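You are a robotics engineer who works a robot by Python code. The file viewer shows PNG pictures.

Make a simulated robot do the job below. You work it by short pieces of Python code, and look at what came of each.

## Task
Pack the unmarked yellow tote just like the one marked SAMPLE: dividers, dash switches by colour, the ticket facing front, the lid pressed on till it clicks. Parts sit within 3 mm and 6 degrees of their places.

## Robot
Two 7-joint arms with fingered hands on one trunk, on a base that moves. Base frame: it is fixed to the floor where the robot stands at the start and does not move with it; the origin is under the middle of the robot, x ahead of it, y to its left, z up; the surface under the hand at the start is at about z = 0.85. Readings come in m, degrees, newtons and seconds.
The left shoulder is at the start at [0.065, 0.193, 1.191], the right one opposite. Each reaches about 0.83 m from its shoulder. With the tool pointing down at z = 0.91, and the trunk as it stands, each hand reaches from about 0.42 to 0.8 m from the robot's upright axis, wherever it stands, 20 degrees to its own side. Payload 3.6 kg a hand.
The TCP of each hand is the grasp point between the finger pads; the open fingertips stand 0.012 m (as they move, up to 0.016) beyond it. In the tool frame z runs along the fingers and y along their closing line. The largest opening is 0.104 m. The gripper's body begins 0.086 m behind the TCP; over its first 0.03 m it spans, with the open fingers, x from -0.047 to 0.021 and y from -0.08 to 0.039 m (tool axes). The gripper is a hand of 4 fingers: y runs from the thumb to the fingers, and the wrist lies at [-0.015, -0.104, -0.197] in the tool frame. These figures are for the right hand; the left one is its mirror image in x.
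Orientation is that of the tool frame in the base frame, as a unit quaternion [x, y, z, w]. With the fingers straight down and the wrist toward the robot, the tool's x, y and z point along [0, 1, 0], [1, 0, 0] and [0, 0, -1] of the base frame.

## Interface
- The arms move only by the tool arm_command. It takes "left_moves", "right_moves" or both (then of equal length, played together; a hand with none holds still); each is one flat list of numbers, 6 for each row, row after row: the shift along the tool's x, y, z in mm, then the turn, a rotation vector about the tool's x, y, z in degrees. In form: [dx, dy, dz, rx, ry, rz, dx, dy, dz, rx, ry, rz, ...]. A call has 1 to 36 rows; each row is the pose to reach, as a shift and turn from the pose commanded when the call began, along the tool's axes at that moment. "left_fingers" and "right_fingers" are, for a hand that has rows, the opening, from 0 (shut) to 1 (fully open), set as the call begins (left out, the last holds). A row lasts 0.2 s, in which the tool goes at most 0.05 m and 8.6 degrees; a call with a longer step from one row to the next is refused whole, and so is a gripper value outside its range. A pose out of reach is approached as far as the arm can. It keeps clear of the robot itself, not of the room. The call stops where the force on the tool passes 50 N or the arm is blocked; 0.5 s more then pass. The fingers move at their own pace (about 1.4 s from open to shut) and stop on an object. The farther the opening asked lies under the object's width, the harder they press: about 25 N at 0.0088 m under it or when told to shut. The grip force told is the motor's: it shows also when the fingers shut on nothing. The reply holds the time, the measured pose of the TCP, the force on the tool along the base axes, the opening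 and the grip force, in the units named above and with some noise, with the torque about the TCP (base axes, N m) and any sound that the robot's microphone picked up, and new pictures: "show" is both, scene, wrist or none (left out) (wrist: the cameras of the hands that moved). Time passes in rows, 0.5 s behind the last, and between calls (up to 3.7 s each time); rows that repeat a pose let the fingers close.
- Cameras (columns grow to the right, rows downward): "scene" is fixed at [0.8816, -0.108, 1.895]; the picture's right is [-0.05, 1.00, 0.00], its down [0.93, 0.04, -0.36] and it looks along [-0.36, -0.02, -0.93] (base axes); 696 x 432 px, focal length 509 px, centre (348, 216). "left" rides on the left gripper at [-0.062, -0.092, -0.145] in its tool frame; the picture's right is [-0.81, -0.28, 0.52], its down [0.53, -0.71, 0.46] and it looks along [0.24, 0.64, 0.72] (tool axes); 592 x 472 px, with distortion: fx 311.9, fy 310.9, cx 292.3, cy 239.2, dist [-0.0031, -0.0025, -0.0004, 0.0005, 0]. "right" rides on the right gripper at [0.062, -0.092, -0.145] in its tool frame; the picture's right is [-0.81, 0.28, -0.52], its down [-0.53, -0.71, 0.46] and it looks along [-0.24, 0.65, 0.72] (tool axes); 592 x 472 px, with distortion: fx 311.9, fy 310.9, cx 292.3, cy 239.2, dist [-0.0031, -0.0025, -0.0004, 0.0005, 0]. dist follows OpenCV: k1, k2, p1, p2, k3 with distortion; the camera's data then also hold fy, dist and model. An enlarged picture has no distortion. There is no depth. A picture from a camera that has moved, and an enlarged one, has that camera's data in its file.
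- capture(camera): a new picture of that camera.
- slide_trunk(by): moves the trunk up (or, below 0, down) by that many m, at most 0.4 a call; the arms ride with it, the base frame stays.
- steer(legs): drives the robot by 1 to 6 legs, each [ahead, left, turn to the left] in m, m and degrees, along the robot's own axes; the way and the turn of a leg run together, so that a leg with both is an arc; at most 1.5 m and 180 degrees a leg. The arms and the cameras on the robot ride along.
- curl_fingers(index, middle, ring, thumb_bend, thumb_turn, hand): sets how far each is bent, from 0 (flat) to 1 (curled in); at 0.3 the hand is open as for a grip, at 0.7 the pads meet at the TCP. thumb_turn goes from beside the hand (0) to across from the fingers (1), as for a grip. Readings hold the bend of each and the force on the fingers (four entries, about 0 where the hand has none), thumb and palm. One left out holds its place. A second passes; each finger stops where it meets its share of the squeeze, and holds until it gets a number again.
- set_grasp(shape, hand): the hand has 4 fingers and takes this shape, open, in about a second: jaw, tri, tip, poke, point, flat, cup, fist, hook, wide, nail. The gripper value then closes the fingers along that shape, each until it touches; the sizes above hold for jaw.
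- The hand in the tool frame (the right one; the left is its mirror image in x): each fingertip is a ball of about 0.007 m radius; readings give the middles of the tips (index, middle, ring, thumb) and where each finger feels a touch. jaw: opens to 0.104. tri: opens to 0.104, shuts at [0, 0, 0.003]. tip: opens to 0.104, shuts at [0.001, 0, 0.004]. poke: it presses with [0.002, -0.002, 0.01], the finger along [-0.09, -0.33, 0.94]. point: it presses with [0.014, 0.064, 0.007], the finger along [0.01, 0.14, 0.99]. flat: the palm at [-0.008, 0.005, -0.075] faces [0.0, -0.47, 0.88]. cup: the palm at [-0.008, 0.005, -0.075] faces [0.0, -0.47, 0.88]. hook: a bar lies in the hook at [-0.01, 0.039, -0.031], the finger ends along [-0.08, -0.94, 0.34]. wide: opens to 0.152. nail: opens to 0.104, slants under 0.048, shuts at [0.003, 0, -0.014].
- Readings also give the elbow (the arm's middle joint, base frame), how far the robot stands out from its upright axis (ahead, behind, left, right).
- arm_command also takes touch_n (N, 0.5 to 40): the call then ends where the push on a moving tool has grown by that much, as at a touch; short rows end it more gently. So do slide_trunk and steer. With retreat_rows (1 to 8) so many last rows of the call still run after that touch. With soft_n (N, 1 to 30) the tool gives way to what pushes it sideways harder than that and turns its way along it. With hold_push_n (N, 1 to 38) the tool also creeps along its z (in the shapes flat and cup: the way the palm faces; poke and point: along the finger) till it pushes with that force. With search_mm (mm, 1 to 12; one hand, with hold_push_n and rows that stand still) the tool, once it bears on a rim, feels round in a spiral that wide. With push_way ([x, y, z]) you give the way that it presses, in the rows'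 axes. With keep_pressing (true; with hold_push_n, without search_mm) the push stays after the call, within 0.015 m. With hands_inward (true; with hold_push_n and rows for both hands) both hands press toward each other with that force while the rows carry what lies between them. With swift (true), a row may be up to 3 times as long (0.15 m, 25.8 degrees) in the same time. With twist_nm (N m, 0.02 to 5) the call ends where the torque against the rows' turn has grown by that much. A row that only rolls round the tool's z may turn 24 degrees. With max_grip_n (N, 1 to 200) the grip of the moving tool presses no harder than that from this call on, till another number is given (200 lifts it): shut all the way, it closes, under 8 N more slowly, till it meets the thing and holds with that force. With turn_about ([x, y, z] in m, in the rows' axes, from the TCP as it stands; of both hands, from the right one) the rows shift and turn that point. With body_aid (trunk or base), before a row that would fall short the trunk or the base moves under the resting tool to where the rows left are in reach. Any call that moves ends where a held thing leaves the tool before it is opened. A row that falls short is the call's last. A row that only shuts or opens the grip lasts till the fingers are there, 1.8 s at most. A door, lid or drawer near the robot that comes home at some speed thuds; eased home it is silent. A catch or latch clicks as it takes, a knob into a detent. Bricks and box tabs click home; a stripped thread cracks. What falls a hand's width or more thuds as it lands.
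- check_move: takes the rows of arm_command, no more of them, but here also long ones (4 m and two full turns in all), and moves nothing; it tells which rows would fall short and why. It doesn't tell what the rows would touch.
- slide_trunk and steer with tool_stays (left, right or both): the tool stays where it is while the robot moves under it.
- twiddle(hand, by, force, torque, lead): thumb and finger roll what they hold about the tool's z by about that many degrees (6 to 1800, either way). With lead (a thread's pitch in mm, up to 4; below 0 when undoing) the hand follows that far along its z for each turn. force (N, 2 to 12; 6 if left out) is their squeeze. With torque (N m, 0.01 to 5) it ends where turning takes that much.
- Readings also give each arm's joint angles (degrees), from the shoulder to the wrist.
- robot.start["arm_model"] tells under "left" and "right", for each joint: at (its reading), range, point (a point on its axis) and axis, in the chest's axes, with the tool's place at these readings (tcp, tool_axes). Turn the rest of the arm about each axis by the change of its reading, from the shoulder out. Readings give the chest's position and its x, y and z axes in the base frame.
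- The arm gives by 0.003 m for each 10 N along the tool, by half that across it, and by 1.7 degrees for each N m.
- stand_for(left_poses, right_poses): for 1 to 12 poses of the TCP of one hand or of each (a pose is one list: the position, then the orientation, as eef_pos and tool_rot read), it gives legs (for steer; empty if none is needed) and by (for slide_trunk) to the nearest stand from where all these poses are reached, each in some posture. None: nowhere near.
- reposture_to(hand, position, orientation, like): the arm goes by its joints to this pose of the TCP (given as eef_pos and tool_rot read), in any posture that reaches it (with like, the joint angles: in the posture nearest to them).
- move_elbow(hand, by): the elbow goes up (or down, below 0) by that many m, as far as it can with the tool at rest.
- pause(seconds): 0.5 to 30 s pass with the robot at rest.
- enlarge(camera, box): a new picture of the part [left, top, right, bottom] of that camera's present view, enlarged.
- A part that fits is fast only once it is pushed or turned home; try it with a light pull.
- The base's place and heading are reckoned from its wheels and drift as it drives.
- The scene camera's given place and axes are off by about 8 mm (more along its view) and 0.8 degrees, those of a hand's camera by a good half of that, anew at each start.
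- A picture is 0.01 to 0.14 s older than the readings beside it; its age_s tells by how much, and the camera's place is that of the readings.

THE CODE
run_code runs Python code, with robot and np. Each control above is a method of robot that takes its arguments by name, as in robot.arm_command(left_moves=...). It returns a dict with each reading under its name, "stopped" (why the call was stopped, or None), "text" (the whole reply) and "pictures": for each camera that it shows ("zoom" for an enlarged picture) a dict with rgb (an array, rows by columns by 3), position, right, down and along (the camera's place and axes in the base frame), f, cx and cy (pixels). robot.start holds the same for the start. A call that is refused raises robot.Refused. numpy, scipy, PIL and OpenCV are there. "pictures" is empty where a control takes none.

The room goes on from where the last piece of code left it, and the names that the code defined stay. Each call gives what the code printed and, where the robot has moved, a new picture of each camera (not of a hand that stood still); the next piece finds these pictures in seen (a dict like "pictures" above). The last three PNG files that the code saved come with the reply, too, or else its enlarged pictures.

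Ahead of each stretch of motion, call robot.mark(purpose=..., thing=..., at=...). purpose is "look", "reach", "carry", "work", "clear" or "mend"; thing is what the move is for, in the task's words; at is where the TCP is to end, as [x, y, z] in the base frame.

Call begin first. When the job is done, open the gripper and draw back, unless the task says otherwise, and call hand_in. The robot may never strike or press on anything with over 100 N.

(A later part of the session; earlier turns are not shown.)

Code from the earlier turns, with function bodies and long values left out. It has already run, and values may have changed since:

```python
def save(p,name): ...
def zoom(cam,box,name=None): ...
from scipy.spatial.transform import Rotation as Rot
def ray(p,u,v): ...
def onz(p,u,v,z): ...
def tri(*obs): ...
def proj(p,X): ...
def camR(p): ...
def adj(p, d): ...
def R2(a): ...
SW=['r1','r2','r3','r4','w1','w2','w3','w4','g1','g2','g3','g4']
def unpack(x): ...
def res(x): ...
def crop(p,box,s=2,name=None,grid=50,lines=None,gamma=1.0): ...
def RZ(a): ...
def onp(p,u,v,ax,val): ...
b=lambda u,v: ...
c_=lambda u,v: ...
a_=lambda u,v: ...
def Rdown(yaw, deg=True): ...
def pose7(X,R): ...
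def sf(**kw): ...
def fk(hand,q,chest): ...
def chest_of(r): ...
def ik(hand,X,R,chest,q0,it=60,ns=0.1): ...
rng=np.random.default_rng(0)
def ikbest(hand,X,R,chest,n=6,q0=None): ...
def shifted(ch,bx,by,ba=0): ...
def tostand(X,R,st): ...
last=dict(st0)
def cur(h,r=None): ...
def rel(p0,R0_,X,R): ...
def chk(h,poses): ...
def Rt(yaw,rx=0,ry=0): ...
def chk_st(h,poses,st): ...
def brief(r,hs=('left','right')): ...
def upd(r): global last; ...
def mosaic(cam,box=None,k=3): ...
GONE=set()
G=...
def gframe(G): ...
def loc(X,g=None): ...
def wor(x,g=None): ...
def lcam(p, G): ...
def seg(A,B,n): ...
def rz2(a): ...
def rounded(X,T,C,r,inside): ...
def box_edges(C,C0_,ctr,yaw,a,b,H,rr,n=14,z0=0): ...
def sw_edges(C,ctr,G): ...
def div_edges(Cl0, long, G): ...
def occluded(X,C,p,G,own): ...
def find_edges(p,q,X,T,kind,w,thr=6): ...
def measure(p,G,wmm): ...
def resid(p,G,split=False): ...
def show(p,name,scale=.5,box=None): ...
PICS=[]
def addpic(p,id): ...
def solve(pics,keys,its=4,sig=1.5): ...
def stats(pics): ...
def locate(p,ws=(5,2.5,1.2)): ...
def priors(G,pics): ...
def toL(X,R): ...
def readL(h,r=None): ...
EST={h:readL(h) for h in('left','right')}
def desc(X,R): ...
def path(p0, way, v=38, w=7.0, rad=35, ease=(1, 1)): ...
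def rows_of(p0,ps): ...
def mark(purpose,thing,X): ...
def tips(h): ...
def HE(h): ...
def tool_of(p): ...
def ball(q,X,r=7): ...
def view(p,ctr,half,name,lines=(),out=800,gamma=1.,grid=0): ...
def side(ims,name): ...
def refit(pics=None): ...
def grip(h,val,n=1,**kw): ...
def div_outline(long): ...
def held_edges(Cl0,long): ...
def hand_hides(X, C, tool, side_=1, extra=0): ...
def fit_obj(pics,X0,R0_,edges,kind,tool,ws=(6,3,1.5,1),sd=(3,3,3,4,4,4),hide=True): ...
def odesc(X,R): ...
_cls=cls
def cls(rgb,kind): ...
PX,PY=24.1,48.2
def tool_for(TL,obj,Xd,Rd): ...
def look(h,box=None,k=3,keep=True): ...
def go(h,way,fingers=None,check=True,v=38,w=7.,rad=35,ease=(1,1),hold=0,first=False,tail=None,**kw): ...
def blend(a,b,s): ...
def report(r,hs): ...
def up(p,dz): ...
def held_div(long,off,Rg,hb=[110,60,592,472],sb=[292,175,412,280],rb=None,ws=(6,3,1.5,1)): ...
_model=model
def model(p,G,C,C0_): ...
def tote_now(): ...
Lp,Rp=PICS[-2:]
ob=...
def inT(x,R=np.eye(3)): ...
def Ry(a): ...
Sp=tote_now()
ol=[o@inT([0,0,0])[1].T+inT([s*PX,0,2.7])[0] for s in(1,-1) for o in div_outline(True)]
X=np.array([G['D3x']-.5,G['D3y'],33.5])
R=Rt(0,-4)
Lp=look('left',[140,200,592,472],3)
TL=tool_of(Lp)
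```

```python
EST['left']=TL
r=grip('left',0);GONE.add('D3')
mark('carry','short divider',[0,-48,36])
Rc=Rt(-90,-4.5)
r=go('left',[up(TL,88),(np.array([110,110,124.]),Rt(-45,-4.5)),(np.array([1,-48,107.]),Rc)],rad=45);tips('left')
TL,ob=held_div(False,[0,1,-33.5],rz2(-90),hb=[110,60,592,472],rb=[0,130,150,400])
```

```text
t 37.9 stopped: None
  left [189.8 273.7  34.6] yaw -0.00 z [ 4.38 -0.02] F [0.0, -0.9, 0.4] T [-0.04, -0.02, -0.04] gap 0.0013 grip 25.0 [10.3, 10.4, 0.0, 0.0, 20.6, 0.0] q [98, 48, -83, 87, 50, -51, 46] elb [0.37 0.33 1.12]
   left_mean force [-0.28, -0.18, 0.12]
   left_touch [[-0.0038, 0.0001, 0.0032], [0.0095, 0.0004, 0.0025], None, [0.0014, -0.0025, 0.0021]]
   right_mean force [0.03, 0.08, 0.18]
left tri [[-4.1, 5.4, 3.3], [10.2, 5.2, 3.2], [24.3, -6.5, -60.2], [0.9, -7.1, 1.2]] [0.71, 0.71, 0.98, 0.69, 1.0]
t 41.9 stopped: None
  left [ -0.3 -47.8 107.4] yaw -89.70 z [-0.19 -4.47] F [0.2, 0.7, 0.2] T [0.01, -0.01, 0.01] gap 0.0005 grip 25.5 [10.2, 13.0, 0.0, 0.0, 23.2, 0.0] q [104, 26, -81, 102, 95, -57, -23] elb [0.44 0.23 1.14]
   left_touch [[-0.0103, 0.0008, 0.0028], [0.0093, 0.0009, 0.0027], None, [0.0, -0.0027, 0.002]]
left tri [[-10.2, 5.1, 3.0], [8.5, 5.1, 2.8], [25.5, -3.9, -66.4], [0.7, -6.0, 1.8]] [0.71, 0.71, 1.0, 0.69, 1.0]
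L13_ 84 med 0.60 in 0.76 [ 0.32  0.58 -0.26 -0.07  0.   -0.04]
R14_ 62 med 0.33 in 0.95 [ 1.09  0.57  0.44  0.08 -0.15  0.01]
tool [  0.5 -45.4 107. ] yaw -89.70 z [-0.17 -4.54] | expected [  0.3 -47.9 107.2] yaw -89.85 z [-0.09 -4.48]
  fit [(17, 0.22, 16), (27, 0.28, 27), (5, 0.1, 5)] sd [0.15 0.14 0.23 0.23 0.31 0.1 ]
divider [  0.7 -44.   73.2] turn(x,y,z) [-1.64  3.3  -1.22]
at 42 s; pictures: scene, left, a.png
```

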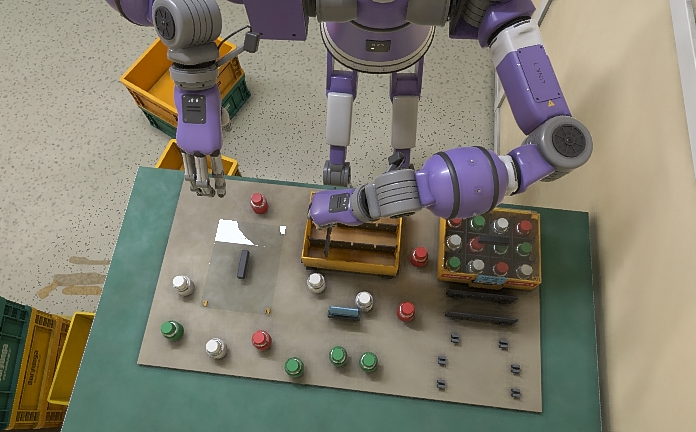

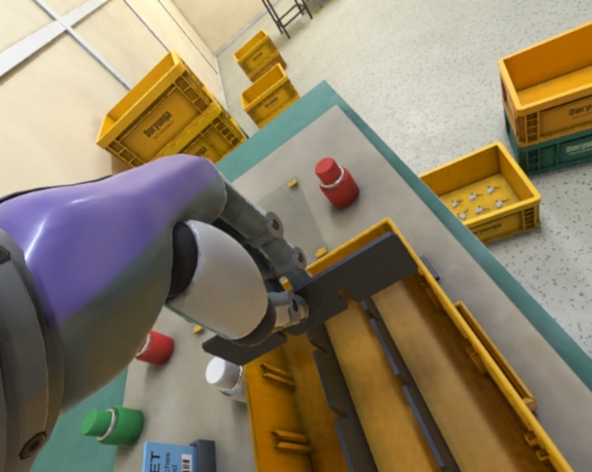

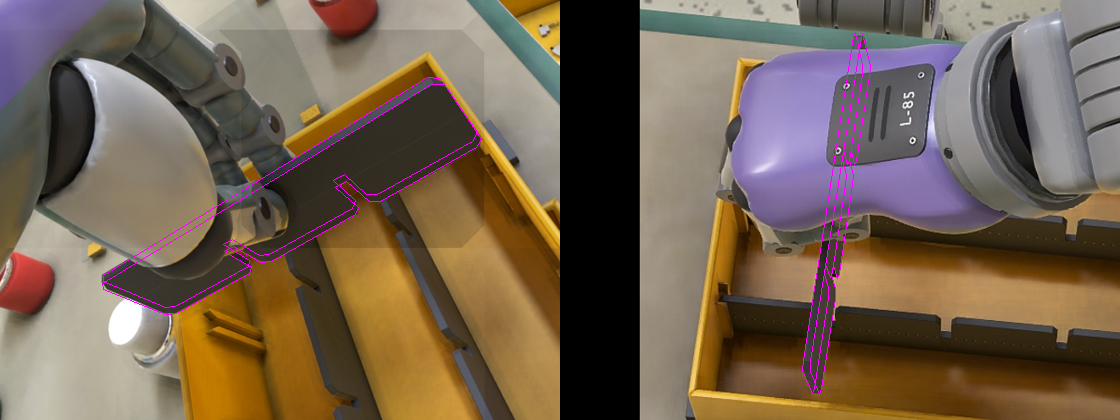

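```python
Lp,Rp=PICS[-2:]
SD=refit();stats(PICS[-5:])
print({k_:(round(float(G[k_]),2),round(float(SD[k_]),2)) for k_ in ['ox','oy','oz','oa','a','b','H','dh','LS','tx','ty','ta','D2x','D1x','D2y','left0','left1','left2','right0','right1','right2']})
print(HE('left')[0],HE('right')[0])
TL=tool_of(Lp);print(desc(*TL),'| read',desc(*readL('left')))
Sp=mosaic('scene',[292,175,412,280],6)
ob=fit_obj([Lp,Sp,Rp],ob[0],ob[1],lambda C:held_edges(C,False),'H',TL,ws=(2.5,1.5,1));print(odesc(ob[0],rz2(90)@ob[1]))
ol=[o@ob[1].T+ob[0] for o in div_outline(False)]
side([view(Rp,ob[0]+[0,0,20],(260,260),None,ol,450),view(Sp,ob[0]+[45,0,20],(110,110),None,ol,450)],'a.png')
```

```text
R10_ 25 med 0.21 in 0.92 [ 0.62  0.3   0.29  0.04 -0.1   0.02]
L11_ 56 med 0.37 in 0.79 [-0.01 -0.24  0.2  -0.06 -0.02  0.05]
L12_ 44 med 0.19 in 0.91 [-0.35 -0.03  0.89  0.06 -0.01 -0.05]
L13_ 84 med 0.40 in 0.93 [-0.03  0.05 -0.32 -0.11  0.04 -0.03]
R14_ 62 med 0.22 in 0.97 [ 0.66  0.34  0.28  0.04 -0.08  0.01]
{'ox': (525.87, 0.72), 'oy': (-115.11, 0.69), 'oz': (860.83, 2.08), 'oa': (-3.66, 0.1), 'a': (73.57, 0.13), 'b': (97.62, 0.15), 'H': (65.58, 0.37), 'dh': (39.49, 0.19), 'LS': (69.96, 0.16), 'tx': (0.38, 0.23), 'ty': (0.53, 0.0), 'ta': (0.24, 0.11), 'D2x': (144.98, 0.35), 'D1x': (99.96, 0.33), 'D2y': (275.29, 0.46), 'left0': (0.23, 1.26), 'left1': (0.13, 1.16), 'left2': (-3.71, 1.47), 'right0': (0.41, 1.37), 'right1': (0.09, 1.3), 'right2': (5.81, 1.6)}
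[ -63.5251  -93.1106 -147.1444] [  59.5867  -87.9589 -140.1046]
[  0.7 -45.4 107.8] yaw -89.77 z [-0.2  -4.59] | read [  0.  -47.2 108. ] yaw -89.77 z [-0.19 -4.47]
  fit [(20, 0.14, 19), (27, 0.25, 27), (4, 0.41, 4)] sd [0.15 0.14 0.24 0.23 0.32 0.1 ]
[  0.7 -44.   73. ] turn(x,y,z) [-1.64  3.33 -1.35]
at 42 s; pictures: a.png
```

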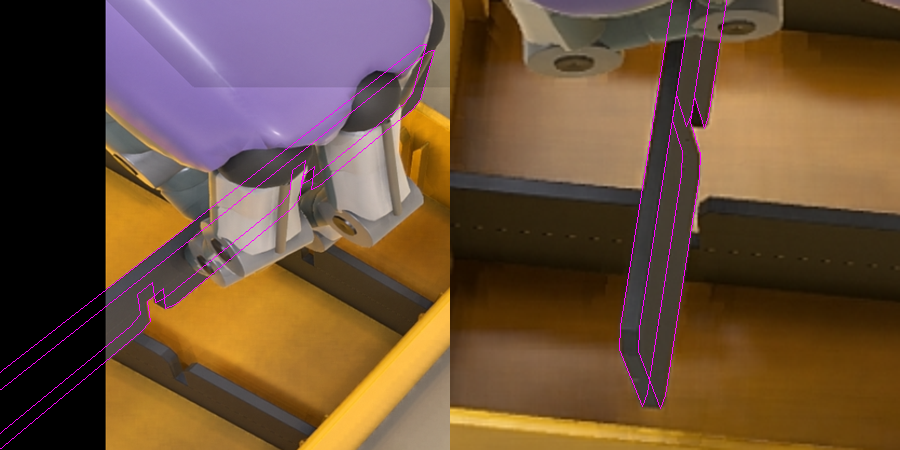

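```python
def put_short(TL,ob,y,tilt=1.2):
    EST['left']=TL;Rd=rz2(-90)@Ry(tilt);y=y+.3*tilt
    return go('left',[tool_for(TL,ob,*inT([0,y,69],Rd)),tool_for(TL,ob,*inT([0,y,0],Rd))],v=5,w=2,rad=2,touch_n=6)
def seated(ys):
    Lp=look('left',[110,60,592,472],3);Sp=mosaic('scene',[296,183,412,286],6)
    TL=tool_of(Lp);print('tool',desc(*TL));EST['left']=TL
    ol=[o@inT([0,0,0],rz2(-90))[1].T+inT([0,y,2.7])[0] for y in ys for o in div_outline(False)]
    side([view(Lp,TL[0]+[0,0,-12],(400,300),None,ol,560),view(Sp,np.array([0,0,35]),(330,248),None,ol,560)],'a.png');return TL
r=put_short(TL,ob,-PY)
TL=seated([-PY])
```

```text
t 46.2 stopped: stopped in row 18 (left hand): the force on the tool changed by as much as was asked; the commanded pose now lies on the row's line, as far along as the tool got
  left [ -0.8 -47.7  37.5] yaw -88.61 z [ 1.67 -6.68] F [-3.8, 0.4, 0.5] T [0.01, 0.01, -0.05] gap 0.0013 grip 25.1 [9.9, 12.7, 0.0, 0.0, 22.8, 0.1] q [96, 28, -85, 102, 88, -48, -26] elb [0.43 0.23 1.1 ]
   left_touch [[-0.0055, 0.0008, 0.0031], [0.0094, 0.0016, 0.0017], None, [0.0002, -0.0019, 0.0023]]
L15_ 63 med 0.60 in 0.89 [-0.06  0.74  0.8  -0.05 -0.06 -0.04]
tool [ -0.3 -48.1  37.6] yaw -88.78 z [ 1.76 -6.75]
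at 46 s; pictures: scene, left, a.png
```

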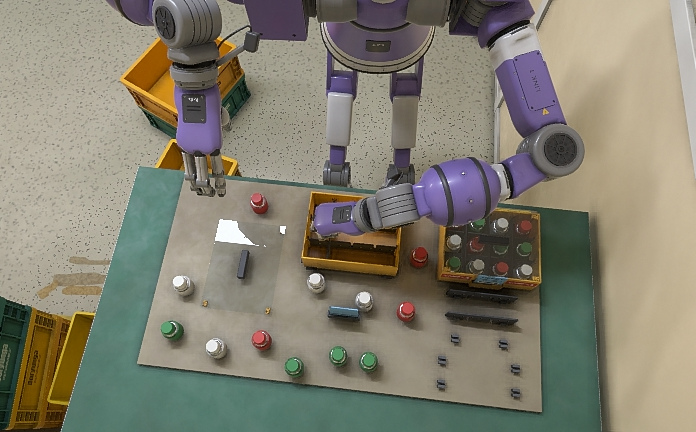

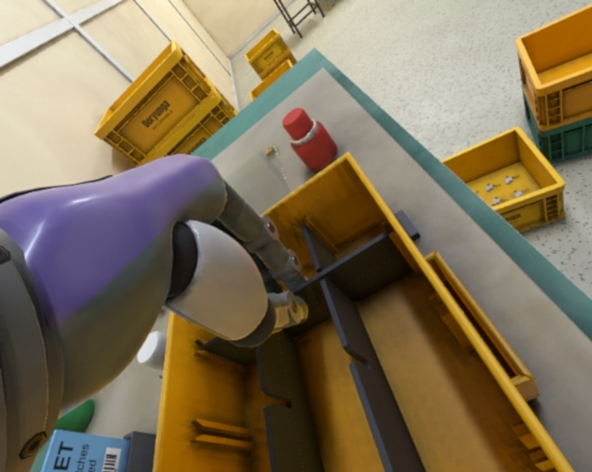

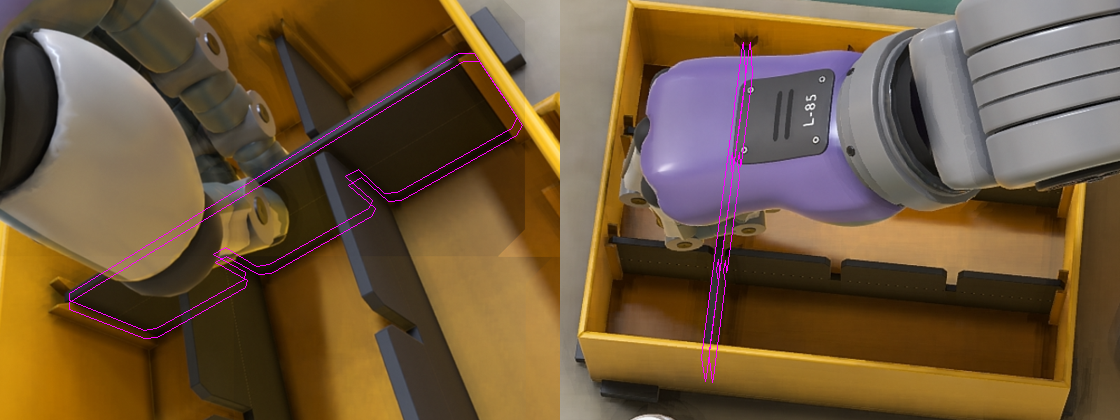

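```python
X=np.array([G['D2x']-.5,G['D2y'],33.5]);R=Rt(0,0)
mark('clear','short divider',TL[0]+[0,0,55])
r=go('left',[(TL[0]+[-1,3,55],TL[1])],fingers=0.14,first=True,v=25)
mark('reach','second short divider',X)
r=go('left',[(np.array([85,100,120.]),Rt(-48,-2)),(X+[0,0,80],R),(X,R)],rad=40)
Lp=look('left',[140,200,592,472],3);TL=tool_of(Lp);print('tool',desc(*TL),last['stands out'])
Sp=tote_now()
ol=[o@inT([0,0,0],rz2(-90))[1].T+inT([0,y,2.7])[0] for y in [-PY] for o in div_outline(False)]
side([view(Lp,TL[0],(300,225),None,[],500),view(Sp,np.array([0,0,35]),(330,248),None,ol,560)],'a.png')
```

```text
t 48.6 stopped: None
  left [  0.2 -45.8  92.5] yaw -88.62 z [ 1.9  -6.67] F [0.6, -0.3, -0.7] T [-0.02, 0.02, 0.02] gap 0.015 grip 0.0 [0.0, 0.1, 0.0, 0.1, 0.0, 0.1] q [101, 29, -81, 105, 91, -53, -22] elb [0.43 0.24 1.12]
t 52.4 stopped: None
  left [142.6 274.7  33.9] yaw -0.07 z [-0.01  0.16] F [0.4, 0.2, 0.4] T [-0.01, -0.01, 0.04] gap 0.015 grip 0.1 [0.0, 0.0, 0.0, 0.0, 0.0, 0.1] q [100, 53, -85, 96, 52, -56, 50] elb [0.36 0.34 1.14]
L16_ 34 med 0.27 in 0.91 [ 0.69  0.45  0.73  0.05 -0.06 -0.  ]
tool [144.2 275.   33.8] yaw 0.05 z [-0.04  0.16] [0.652, 0.26, 0.494, 0.539]
tote [np.float64(0.56), np.float64(0.53), np.float64(0.3)] 48 0.11
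at 52 s; pictures: scene, left, a.png
```

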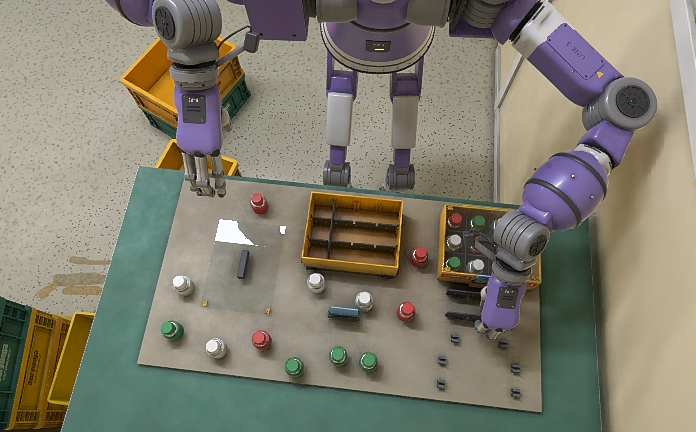

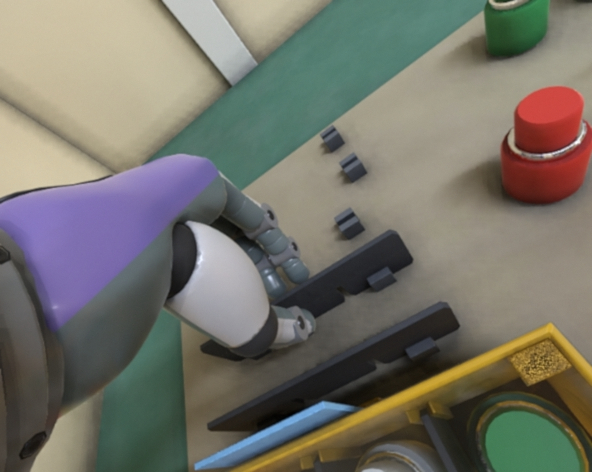

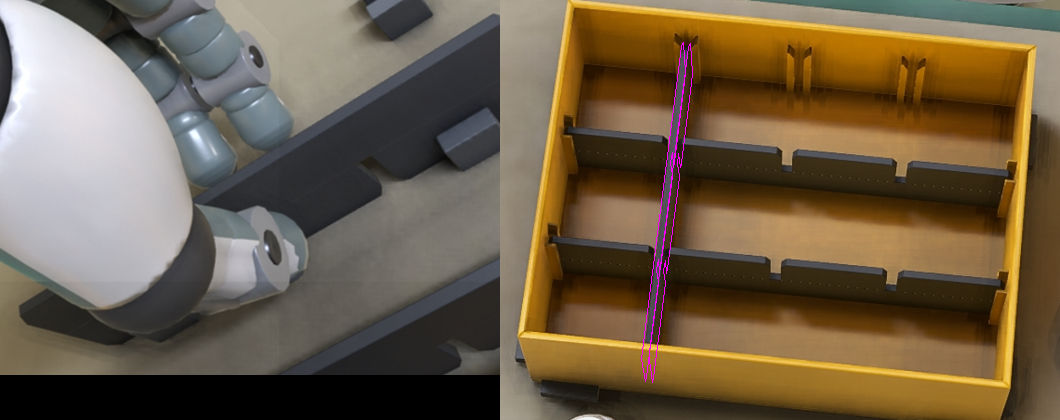

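```python
Lopen=Lp
EST['left']=TL
r=grip('left',0);GONE.add('D2')
mark('carry','second short divider',[0,0,37])
Rc=Rt(-89.5,-3)
r=go('left',[(TL[0]+[0,0,92],TL[1]),(np.array([95,120,127.]),Rt(-45,-2)),(np.array([0,-1,107.]),Rc)],rad=45);tips('left')
TL,ob=held_div(False,[0,1,-33.5],rz2(-90),hb=[110,60,592,472])
```

```text
t 53.9 stopped: None
  left [142.5 275.   34.2] yaw -0.07 z [-0.01  0.16] F [-0.1, 0.8, 0.4] T [0.0, -0.04, -0.02] gap 0.0 grip 25.3 [11.8, 12.9, 0.1, 0.0, 24.2, 0.0] q [100, 53, -85, 96, 52, -56, 50] elb [0.36 0.34 1.13]
   left_mean force [-0.02, 0.0, 0.17]
   left_touch [[-0.0103, 0.0026, 0.0043], [0.0053, 0.0016, 0.0034], None, [-0.0014, -0.0016, 0.0024]]
   right_mean force [-0.19, 0.12, -0.03]
left tri [[-9.4, 7.1, 4.0], [6.0, 6.8, 5.0], [25.4, -6.7, -59.4], [-1.3, -5.0, 2.5]] [0.7, 0.7, 0.98, 0.7, 1.0]
t 57.9 stopped: None
  left [ -0.9  -1.7 107.7] yaw -89.43 z [-0.23 -3.1 ] F [-0.3, -0.3, 0.0] T [-0.01, 0.02, 0.02] gap 0.0 grip 25.1 [14.0, 10.4, 0.0, 0.1, 23.4, 0.0] q [104, 33, -80, 106, 98, -59, -26] elb [0.42 0.26 1.14]
   left_touch [[-0.0029, 0.0034, 0.0033], [0.0089, 0.0001, 0.0024], None, [0.0011, -0.0008, 0.0029]]
left tri [[-2.3, 7.5, 4.3], [9.3, 3.5, 2.9], [25.6, -3.6, -65.9], [-0.1, -5.8, 2.3]] [0.7, 0.71, 1.0, 0.71, 1.0]
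L17_ 86 med 0.35 in 0.92 [-0.55  1.17 -0.5   0.07  0.05 -0.03]
tool [  0.1   0.4 107. ] yaw -89.46 z [-0.22 -3.12] | expected [ -0.4  -1.3 107.3] yaw -89.47 z [-0.1  -3.05]
  fit [(1, 0.02, 1), (7, 0.35, 7)] sd [1.68 2.41 4.29 2.51 5.64 1.  ]
divider [-2.6  2.4 73.5] turn(x,y,z) [ 0.49  6.42 10.81]
at 58 s; pictures: scene, left, a.png
```

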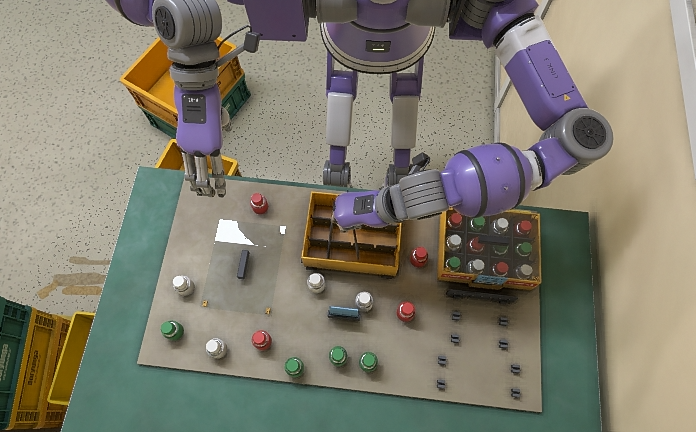

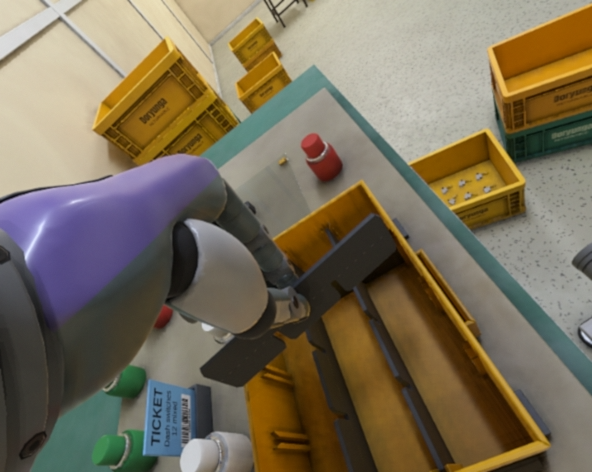

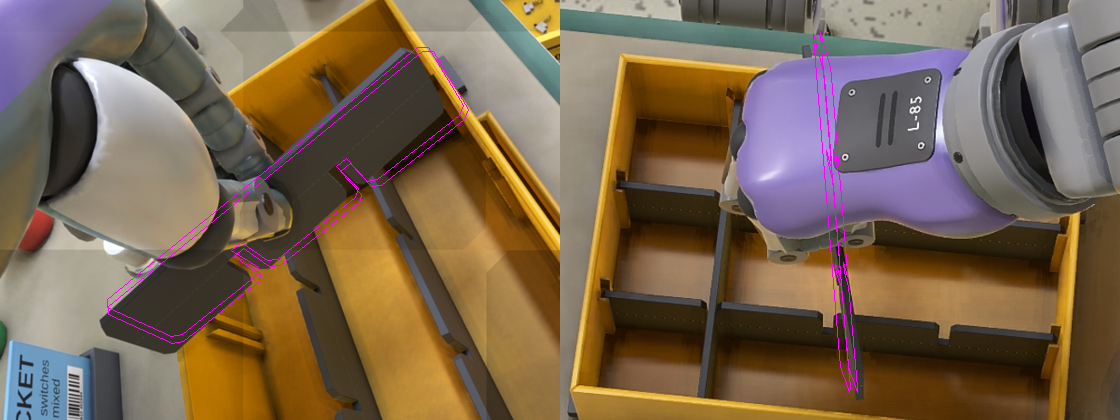

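```python
Lp=PICS[-1];Sp=mosaic('scene',[292,175,412,280],6)
TL=tool_of(Lp)
ob=fit_obj([Lp,Sp],np.array([1.,1,73]),rz2(-90+16)@Ry(2),lambda C:held_edges(C,False),'H',TL,ws=(5,3,1.5,1));print(odesc(ob[0],rz2(90)@ob[1]))
ol=[o@ob[1].T+ob[0] for o in div_outline(False)]
side([view(Lp,TL[0]+[0,0,-12],(400,300),None,ol,640),view(Sp,ob[0]+[0,0,20],(200,260),None,ol,370)],'a.png')
print(robot.check_move(left_moves=[0.]*6)['text'],wor(TL[0]))
```

```text
fit [(22, 0.19, 22), (26, 0.17, 26)] sd [0.13 0.2  0.36 0.22 0.5  0.21]
[ 2.2  0.  73.9] turn(x,y,z) [ 1.58  1.13 14.89]
every row is in reach
left fingertips at the last pose, as now bent (base frame): [[0.523, -0.123, 0.965], [0.535, -0.12, 0.966], [0.551, -0.11, 1.034], [0.526, -0.11, 0.965]] [ 0.526  -0.1147  0.9679]
at 58 s; pictures: scene, a.png
```

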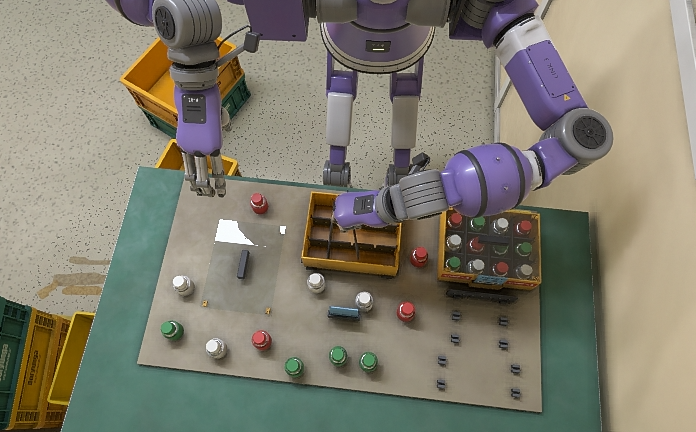

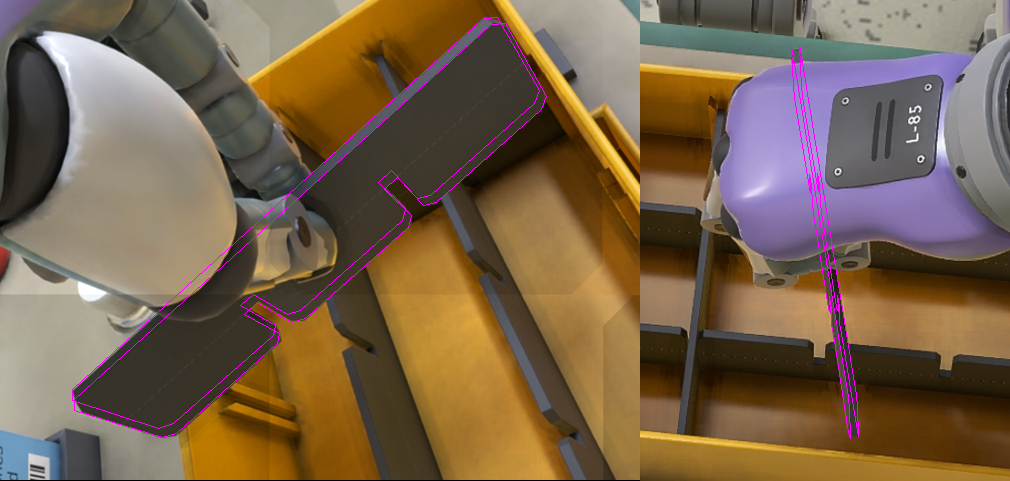

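```python
EST['left']=TL;Rd=rz2(-90)@Ry(.5)
r=go('left',[tool_for(TL,ob,*inT([0,0.1,69],Rd))],v=6,w=4);tips('left')
TL,ob=held_div(False,inT([0,0,69])[0]-EST['left'][0],Rd,hb=[110,60,592,472],ws=(5,3,1.5,1))
```

```text
t 59.6 stopped: None
  left [ -1.7   1.  103.7] yaw -103.78 z [-2.49 -3.46] F [-0.4, -0.4, -0.5] T [-0.01, -0.02, 0.02] gap 0.0 grip 25.3 [8.8, 14.3, 0.0, 0.0, 23.4, 0.1] q [102, 29, -77, 96, 108, -68, -46] elb [0.43 0.24 1.13]
   left_touch [[-0.0062, -0.0001, 0.0018], [0.0097, 0.0035, 0.0042], None, [0.0033, -0.0017, 0.0035]]
left tri [[-7.5, 3.7, 2.4], [8.5, 7.6, 4.2], [25.6, -3.6, -65.9], [4.3, -5.3, 2.2]] [0.71, 0.69, 1.0, 0.7, 1.0]
L18_ 95 med 0.41 in 0.93 [-0.48  0.33 -0.09  0.03  0.06 -0.01]
tool [ -0.2   2.4 102.3] yaw -103.68 z [-2.63 -3.57] | expected [ -1.    1.4 102.9] yaw -103.86 z [-2.59 -3.42]
  fit [(10, 1.22, 6), (1, 0.06, 1)] sd [4.29 1.57 3.5  1.7  4.21 2.86]
divider [ 1.3 -2.1 66.9] turn(x,y,z) [-0.38 -7.41 -4.1 ]
at 60 s; pictures: scene, left, a.png
```

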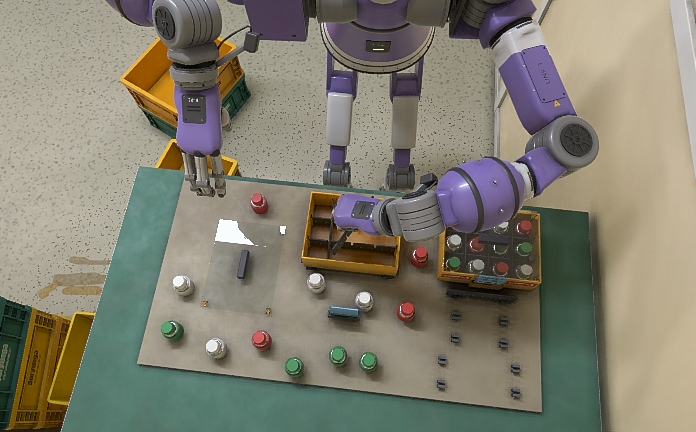

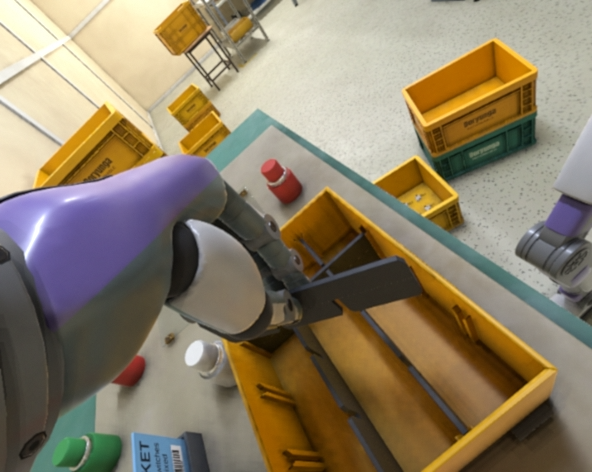

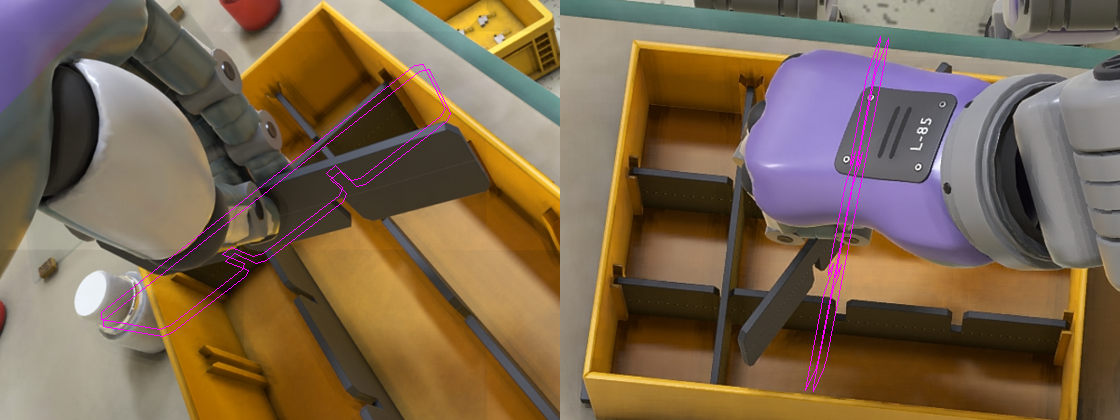

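```python
mark('mend','second short divider',EST['left'][0])
r=upd(robot.arm_command(left_moves=[0.]*18,max_grip_n=9));report(r,['left']);tips('left')
```

```text
t 60.7 stopped: None
  left [ -1.9   0.8 103.7] yaw -104.14 z [-2.5  -3.45] F [0.5, 0.1, -0.2] T [0.0, 0.02, 0.0] gap 0.0 grip 9.3 [3.6, 6.0, 0.0, 0.0, 9.4, 0.1] q [102, 29, -77, 96, 108, -68, -47] elb [0.44 0.24 1.13]
   left_mean force [0.26, 0.17, 0.02]
   left_touch [[-0.0074, 0.0003, 0.0032], [0.0103, 0.0037, 0.0036], None, [0.0026, -0.0004, 0.0026]]
   right_mean force [0.22, -0.19, -0.18]
left tri [[-7.4, 4.8, 3.5], [7.8, 7.9, 4.4], [25.6, -3.6, -65.9], [4.0, -5.9, 3.4]] [0.71, 0.69, 1.0, 0.7, 1.0]
at 61 s; pictures: scene
```

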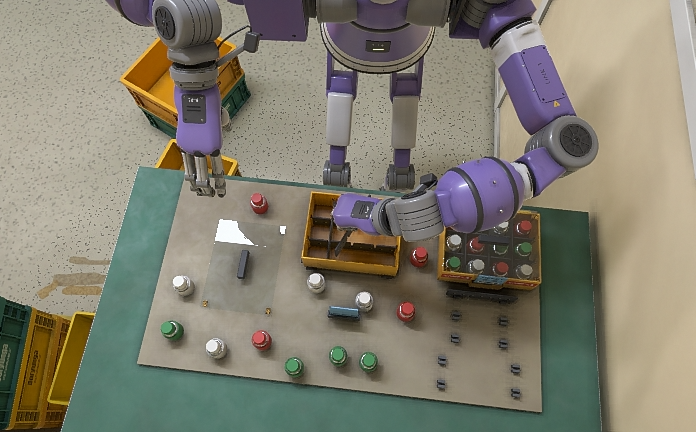

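```python
import io,contextlib
def score(pics,ob,edges,kind,TL):
    s=0
    for p in pics:
        q=lcam(p,G);E,T=edges((q['position']-ob[0])@ob[1]);W=E@ob[1].T+ob[0]
        u,n,ok=find_edges(p,q,W,T@ob[1].T,kind,3.);ok&=~hand_hides(W,q['position'],TL);s+=int((ok&(np.linalg.norm(u-proj(q,W),axis=1)<1.3)).sum())
    return s
def held_div(long,yoff=0,hb=[110,60,592,472],sb=[292,175,412,280],tilt=5):
    Lp=look('left',hb,3);pics=[Lp,mosaic('scene',sb,6)]
    TL=tool_of(Lp);print('tool',desc(*TL),'| expected',desc(*EST['left']))
    t=np.array(last['left_fingertips'])*1000;a=-.8*np.degrees(np.arctan2(t[1,1]-t[0,1],t[1,0]-t[0,0]))
    piv=TL[0]+TL[1]@[0,(t[0,1]+t[1,1]+2*t[3,1])/4,3];best=None;ed=lambda C:held_edges(C,long)
    for da in(0,-4,4):
        for tl in(tilt,tilt-5,tilt+5):
            R=TL[1]@Rdown(0).T@rz2(a+da)@Ry(tl)
            with contextlib.redirect_stdout(io.StringIO()) as f: o=fit_obj(pics,piv+R@[0,yoff,-31],R,ed,'H',TL,ws=(4,2.5,1.5,1))
            s=score(pics,o,ed,'H',TL)
            if best is None or s>best[0]: best=(s,o,f.getvalue())
    s,(Xo,Ro),txt=best
    print(txt,'score',s,'divider',odesc(Xo,rz2(0 if long else 90)@Ro),'in hand',Rot.from_matrix(Rdown(0)@TL[1].T@Ro).as_rotvec(degrees=True).round(1))
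    ol=[o@Ro.T+Xo for o in div_outline(long)]
    side([view(Lp,TL[0]+[0,0,-12],(480,360),None,ol,560),view(pics[1],Xo+[0,0,20],(330,248),None,ol,560)],'a.png')
    EST['left']=TL;return TL,(Xo,Ro)
TL,ob=held_div(False)
```

```text
L19_ 93 med 0.35 in 0.94 [-1.46  1.08  0.37  0.04  0.11 -0.  ]
tool [ -0.5   2.  102.4] yaw -104.18 z [-2.65 -3.51] | expected [ -0.2   2.4 102.3] yaw -103.68 z [-2.63 -3.57]
  fit [(15, 0.48, 14), (26, 0.56, 26)] sd [0.19 0.93 1.73 0.41 0.71 0.73]
 score 39 divider [ 2.6  1.4 66.5] turn(x,y,z) [  0.48   1.97 -24.64] in hand [  1.6   6.2 -10.4]
at 61 s; pictures: a.png
```

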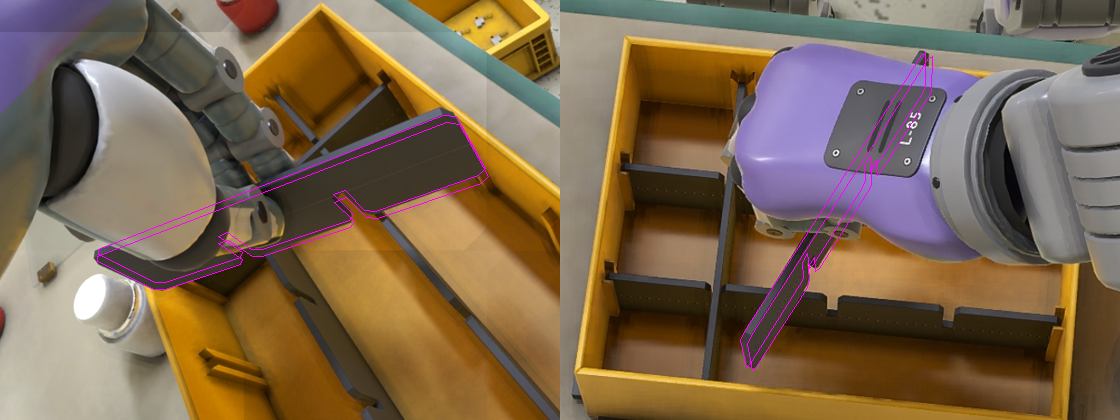

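```python
def cls(rgb,kind):
    r,g,b=rgb[...,0],rgb[...,1],rgb[...,2]
    if kind=='H': return ((rgb.max(-1)<112)&(b>=.62*r)&(g<1.2*r+3))|((rgb.max(-1)<135)&(b>=1.04*r)&(g<1.2*r+3))
    return _cls(rgb,kind)
def polish(pics,ob,ed,TL,kind='H',n=24):
    best=(score(pics,ob,ed,kind,TL),ob,'')
    for i in range(n):
        o=best[1];d=rng.normal(size=6)*[1.2,1.2,1.5,1.5,1.5,1.5]*(i>0)
        with contextlib.redirect_stdout(io.StringIO()) as f: o=fit_obj(pics,o[0]+d[:3],Rot.from_rotvec(d[3:],degrees=True).as_matrix()@o[1],ed,kind,TL,ws=(3,1.5,1,1))
        s=score(pics,o,ed,kind,TL)
        if s>best[0] or (s==best[0] and not best[2]): best=(s,o,f.getvalue())
    return best
def held_div(long,yoff=0,hb=[110,60,592,472],sb=[292,175,412,280],tilt=5,reuse=None):
    Lp=reuse or look('left',hb,3);pics=[Lp,mosaic('scene',sb,6)]
    TL=tool_of(Lp);print('tool',desc(*TL),'| expected',desc(*EST['left']))
    t=np.array(last['left_fingertips'])*1000;a=-.9*np.degrees(np.arctan2(t[1,1]-t[0,1],t[1,0]-t[0,0]))
    piv=TL[0]+TL[1]@[0,(t[0,1]+t[1,1]+2*t[3,1])/4,3];best=None;ed=lambda C:held_edges(C,long)
    for da in(0,-3,3):
        for tl in(tilt,tilt-5,tilt+5):
            R=TL[1]@Rdown(0).T@rz2(a+da)@Ry(tl)
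            with contextlib.redirect_stdout(io.StringIO()) as f: o=fit_obj(pics,piv+R@[0,yoff,-31],R,ed,'H',TL,ws=(4,2.5,1.5,1))
            s=score(pics,o,ed,'H',TL)
            if best is None or s>best[0]: best=(s,o,f.getvalue())
    s,(Xo,Ro),txt=polish(pics,best[1],ed,TL)
    print(txt,'score',s,'divider',odesc(Xo,rz2(0 if long else 90)@Ro),'in hand',Rot.from_matrix(Rdown(0)@TL[1].T@Ro).as_rotvec(degrees=True).round(1))
    ol=[o@Ro.T+Xo for o in div_outline(long)]
    side([view(Lp,TL[0]+[0,0,-12],(400,300),None,ol,600),view(pics[1],Xo+[0,0,20],(240,248),None,ol,436)],'a.png')
    EST['left']=TL;return TL,(Xo,Ro)
TL,ob=held_div(False,reuse=PICS[-1])
```

```text
tool [ -0.5   2.  102.4] yaw -104.18 z [-2.65 -3.51] | expected [ -0.5   2.  102.4] yaw -104.18 z [-2.65 -3.51]
  fit [(18, 0.12, 18), (26, 0.14, 26)] sd [0.14 0.39 0.73 0.28 0.32 0.32]
 score 44 divider [ 2.4  0.9 68.3] turn(x,y,z) [ -0.17   2.   -23.88] in hand [ 0.9  6.1 -9.6]
at 61 s; pictures: a.png
```

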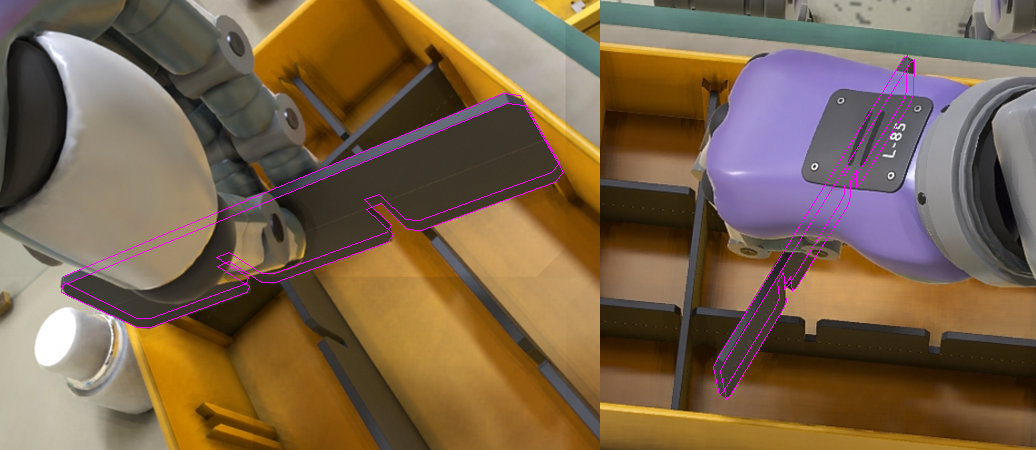

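```python
mark('carry','second short divider',[0,0,37])
Rd=rz2(-90)@Ry(.8)
r=go('left',[tool_for(TL,ob,*inT([0,0.2,68],Rd))],v=6,w=5);tips('left')
TL,ob=held_div(False)
```

```text
t 62.4 stopped: None
  left [ -3.7  -1.  102.1] yaw -79.74 z [-0.4  -5.24] F [0.1, -0.3, -0.6] T [0.04, -0.02, 0.0] gap 0.0 grip 9.8 [4.5, 4.5, 0.1, 0.1, 9.1, 0.0] q [102, 36, -81, 111, 90, -53, -13] elb [0.42 0.27 1.13]
   left_touch [[-0.0086, 0.001, 0.0031], [0.0084, 0.0009, 0.0029], None, [0.0026, -0.0009, 0.0029]]
left tri [[-9.1, 5.0, 4.2], [8.8, 7.1, 3.8], [25.6, -3.6, -65.9], [1.9, -7.2, 2.4]] [0.7, 0.7, 1.0, 0.7, 1.0]
L20_ 88 med 0.53 in 0.91 [-0.15  0.27 -0.29 -0.01 -0.01 -0.  ]
tool [ -3.6   0.9 102.5] yaw -79.81 z [-0.36 -5.35] | expected [ -3.3   0.1 102.1] yaw -79.89 z [-0.4  -5.32]
  fit [(16, 0.08, 16), (27, 0.65, 27)] sd [0.19 0.31 0.47 0.34 0.48 0.32]
 score 42 divider [-5.4 -1.2 67.3] turn(x,y,z) [ 2.35 -0.44  9.2 ] in hand [ 3.6  4.6 -1. ]
at 62 s; pictures: scene, left, a.png
```

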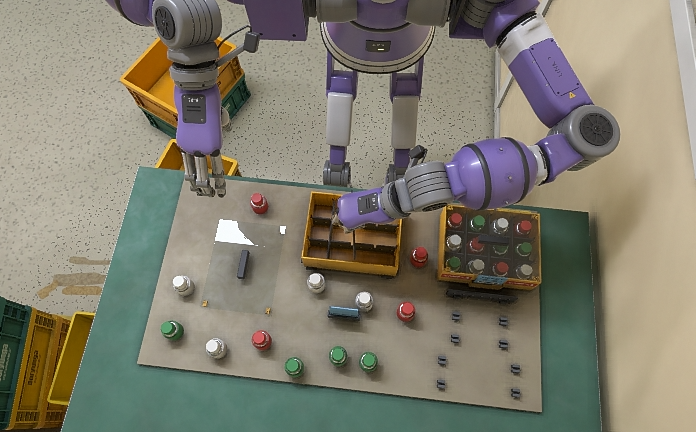

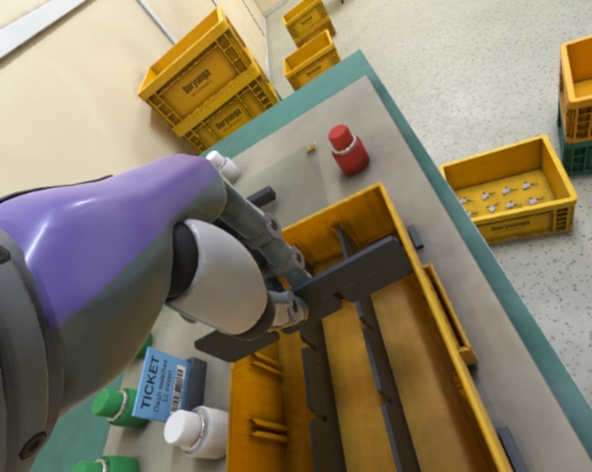

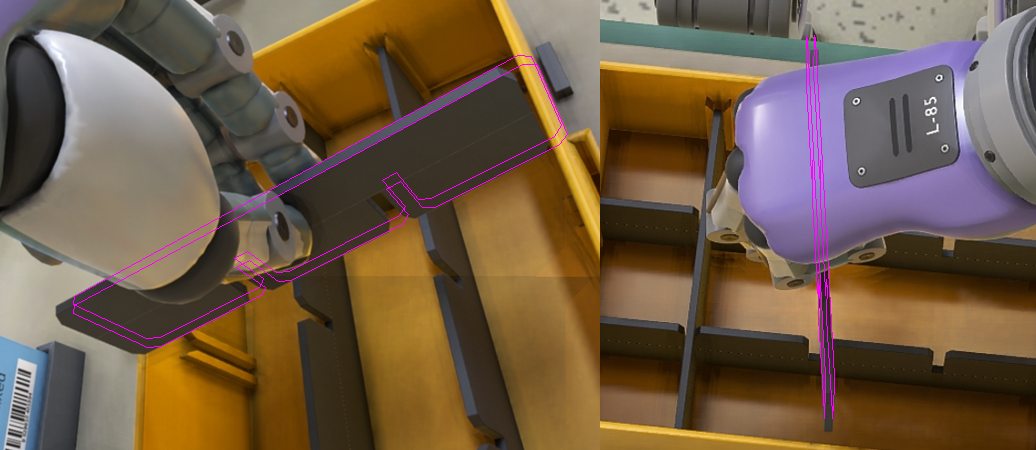

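```python
def held_edges(Cl0,long):
    L=G['LL'] if long else G['LS'];t=G['dt'];h=G['dh'];s=np.sign(Cl0[0]);X=[];T=[]
    ys=np.arange(-L+7,L-6,4.)
    nt=np.array([-48,0,48]) if long else np.array([999]);nb=np.array([999]) if long else np.array([-24,24])
    yt=ys[np.abs(ys[:,None]-nt).min(1)>8];yb=ys[np.abs(ys[:,None]-nb).min(1)>8]
    X.append(np.c_[0*yt-s*t,yt,0*yt+h]);T.append(np.tile([0,1.,0],(len(yt),1)))
    X.append(np.c_[0*yb+s*t,yb,0*yb]);T.append(np.tile([0,1.,0],(len(yb),1)))
    for e in(1,-1):
        x,tt=seg([-s*t if e*Cl0[1]>L else s*t,e*L,5],[-s*t if e*Cl0[1]>L else s*t,e*L,h-5],12);X.append(x);T.append(tt)
        if abs(Cl0[0])<.15*np.linalg.norm(Cl0):
            x,tt=seg([-.8,e*L,3 if e*Cl0[1]>L else h-3],[.8,e*L,3 if e*Cl0[1]>L else h-3],3);X.append(x);T.append(tt)
    return np.vstack(X),np.vstack(T)
def polish(pics,ob,ed,TL,kind='H',n=36):
    best=(score(pics,ob,ed,kind,TL),ob,'')
    for i in range(n):
        o=best[1];d=rng.normal(size=6)*[1.2,1.2,1.5,1.5,1.5,1.5]*(i>0);d[:3]+=o[1][:,1]*rng.uniform(-7,7)*(i%2)
        with contextlib.redirect_stdout(io.StringIO()) as f: o=fit_obj(pics,o[0]+d[:3],Rot.from_rotvec(d[3:],degrees=True).as_matrix()@o[1],ed,kind,TL,ws=(3,1.5,1,1))
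        s=score(pics,o,ed,kind,TL)
        if s>best[0] or (s==best[0] and not best[2]): best=(s,o,f.getvalue())
    return best
TL,ob=held_div(False,reuse=PICS[-1])
```

```text
tool [ -3.6   0.9 102.5] yaw -79.81 z [-0.36 -5.35] | expected [ -3.6   0.9 102.5] yaw -79.81 z [-0.36 -5.35]
  fit [(21, 0.08, 21), (34, 0.12, 34)] sd [0.14 0.18 0.34 0.23 0.32 0.18]
 score 55 divider [-0.  -0.1 68.1] turn(x,y,z) [ 1.83 -0.62  8.63] in hand [ 3.   4.5 -1.6]
at 62 s; pictures: a.png
```

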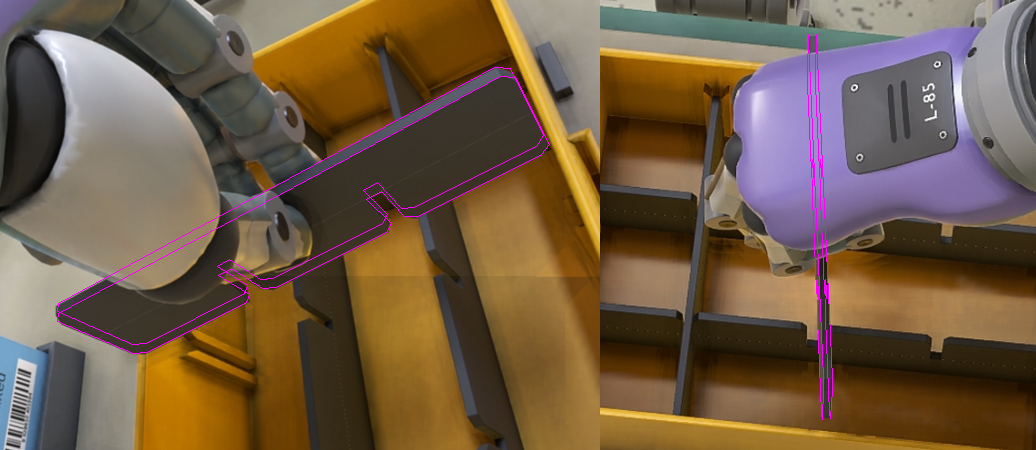

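```python
Rd=rz2(-90)@Ry(0)
r=go('left',[tool_for(TL,ob,*inT([0,0,68.5],Rd)),tool_for(TL,ob,*inT([0,0,53],Rd))],v=5,w=3,rad=1,touch_n=4);tips('left')
TL,ob=held_div(False)
```

```text
t 64.4 stopped: None
  left [-1.6 -0.4 87.6] yaw -88.18 z [-2.76 -4.6 ] F [-0.1, 0.1, 0.4] T [0.03, -0.03, 0.01] gap 0.0 grip 9.0 [4.5, 4.0, 0.1, 0.1, 8.5, 0.0] q [101, 34, -81, 104, 99, -57, -28] elb [0.42 0.26 1.12]
   left_touch [[-0.0089, 0.0014, 0.004], [0.0086, 0.0013, 0.0031], None, [-0.0003, -0.0022, 0.0034]]
left tri [[-9.1, 5.0, 4.2], [8.4, 6.0, 4.4], [25.6, -3.6, -65.9], [0.0, -7.4, 2.8]] [0.7, 0.7, 1.0, 0.7, 1.0]
L21_ 83 med 0.45 in 0.95 [-0.34  1.02 -0.49 -0.01 -0.02  0.01]
tool [-1.3  1.2 87.1] yaw -88.14 z [-2.76 -4.58] | expected [-1.7  0.6 87.5] yaw -88.08 z [-2.83 -4.55]
  fit [(12, 0.04, 12), (31, 0.19, 31)] sd [0.3  0.23 0.42 0.24 0.47 0.23]
 score 43 divider [-2.3  0.3 52.4] turn(x,y,z) [-0.03 -0.52  2.82] in hand [2.9 4.  1.1]
at 64 s; pictures: scene, left, a.png
```

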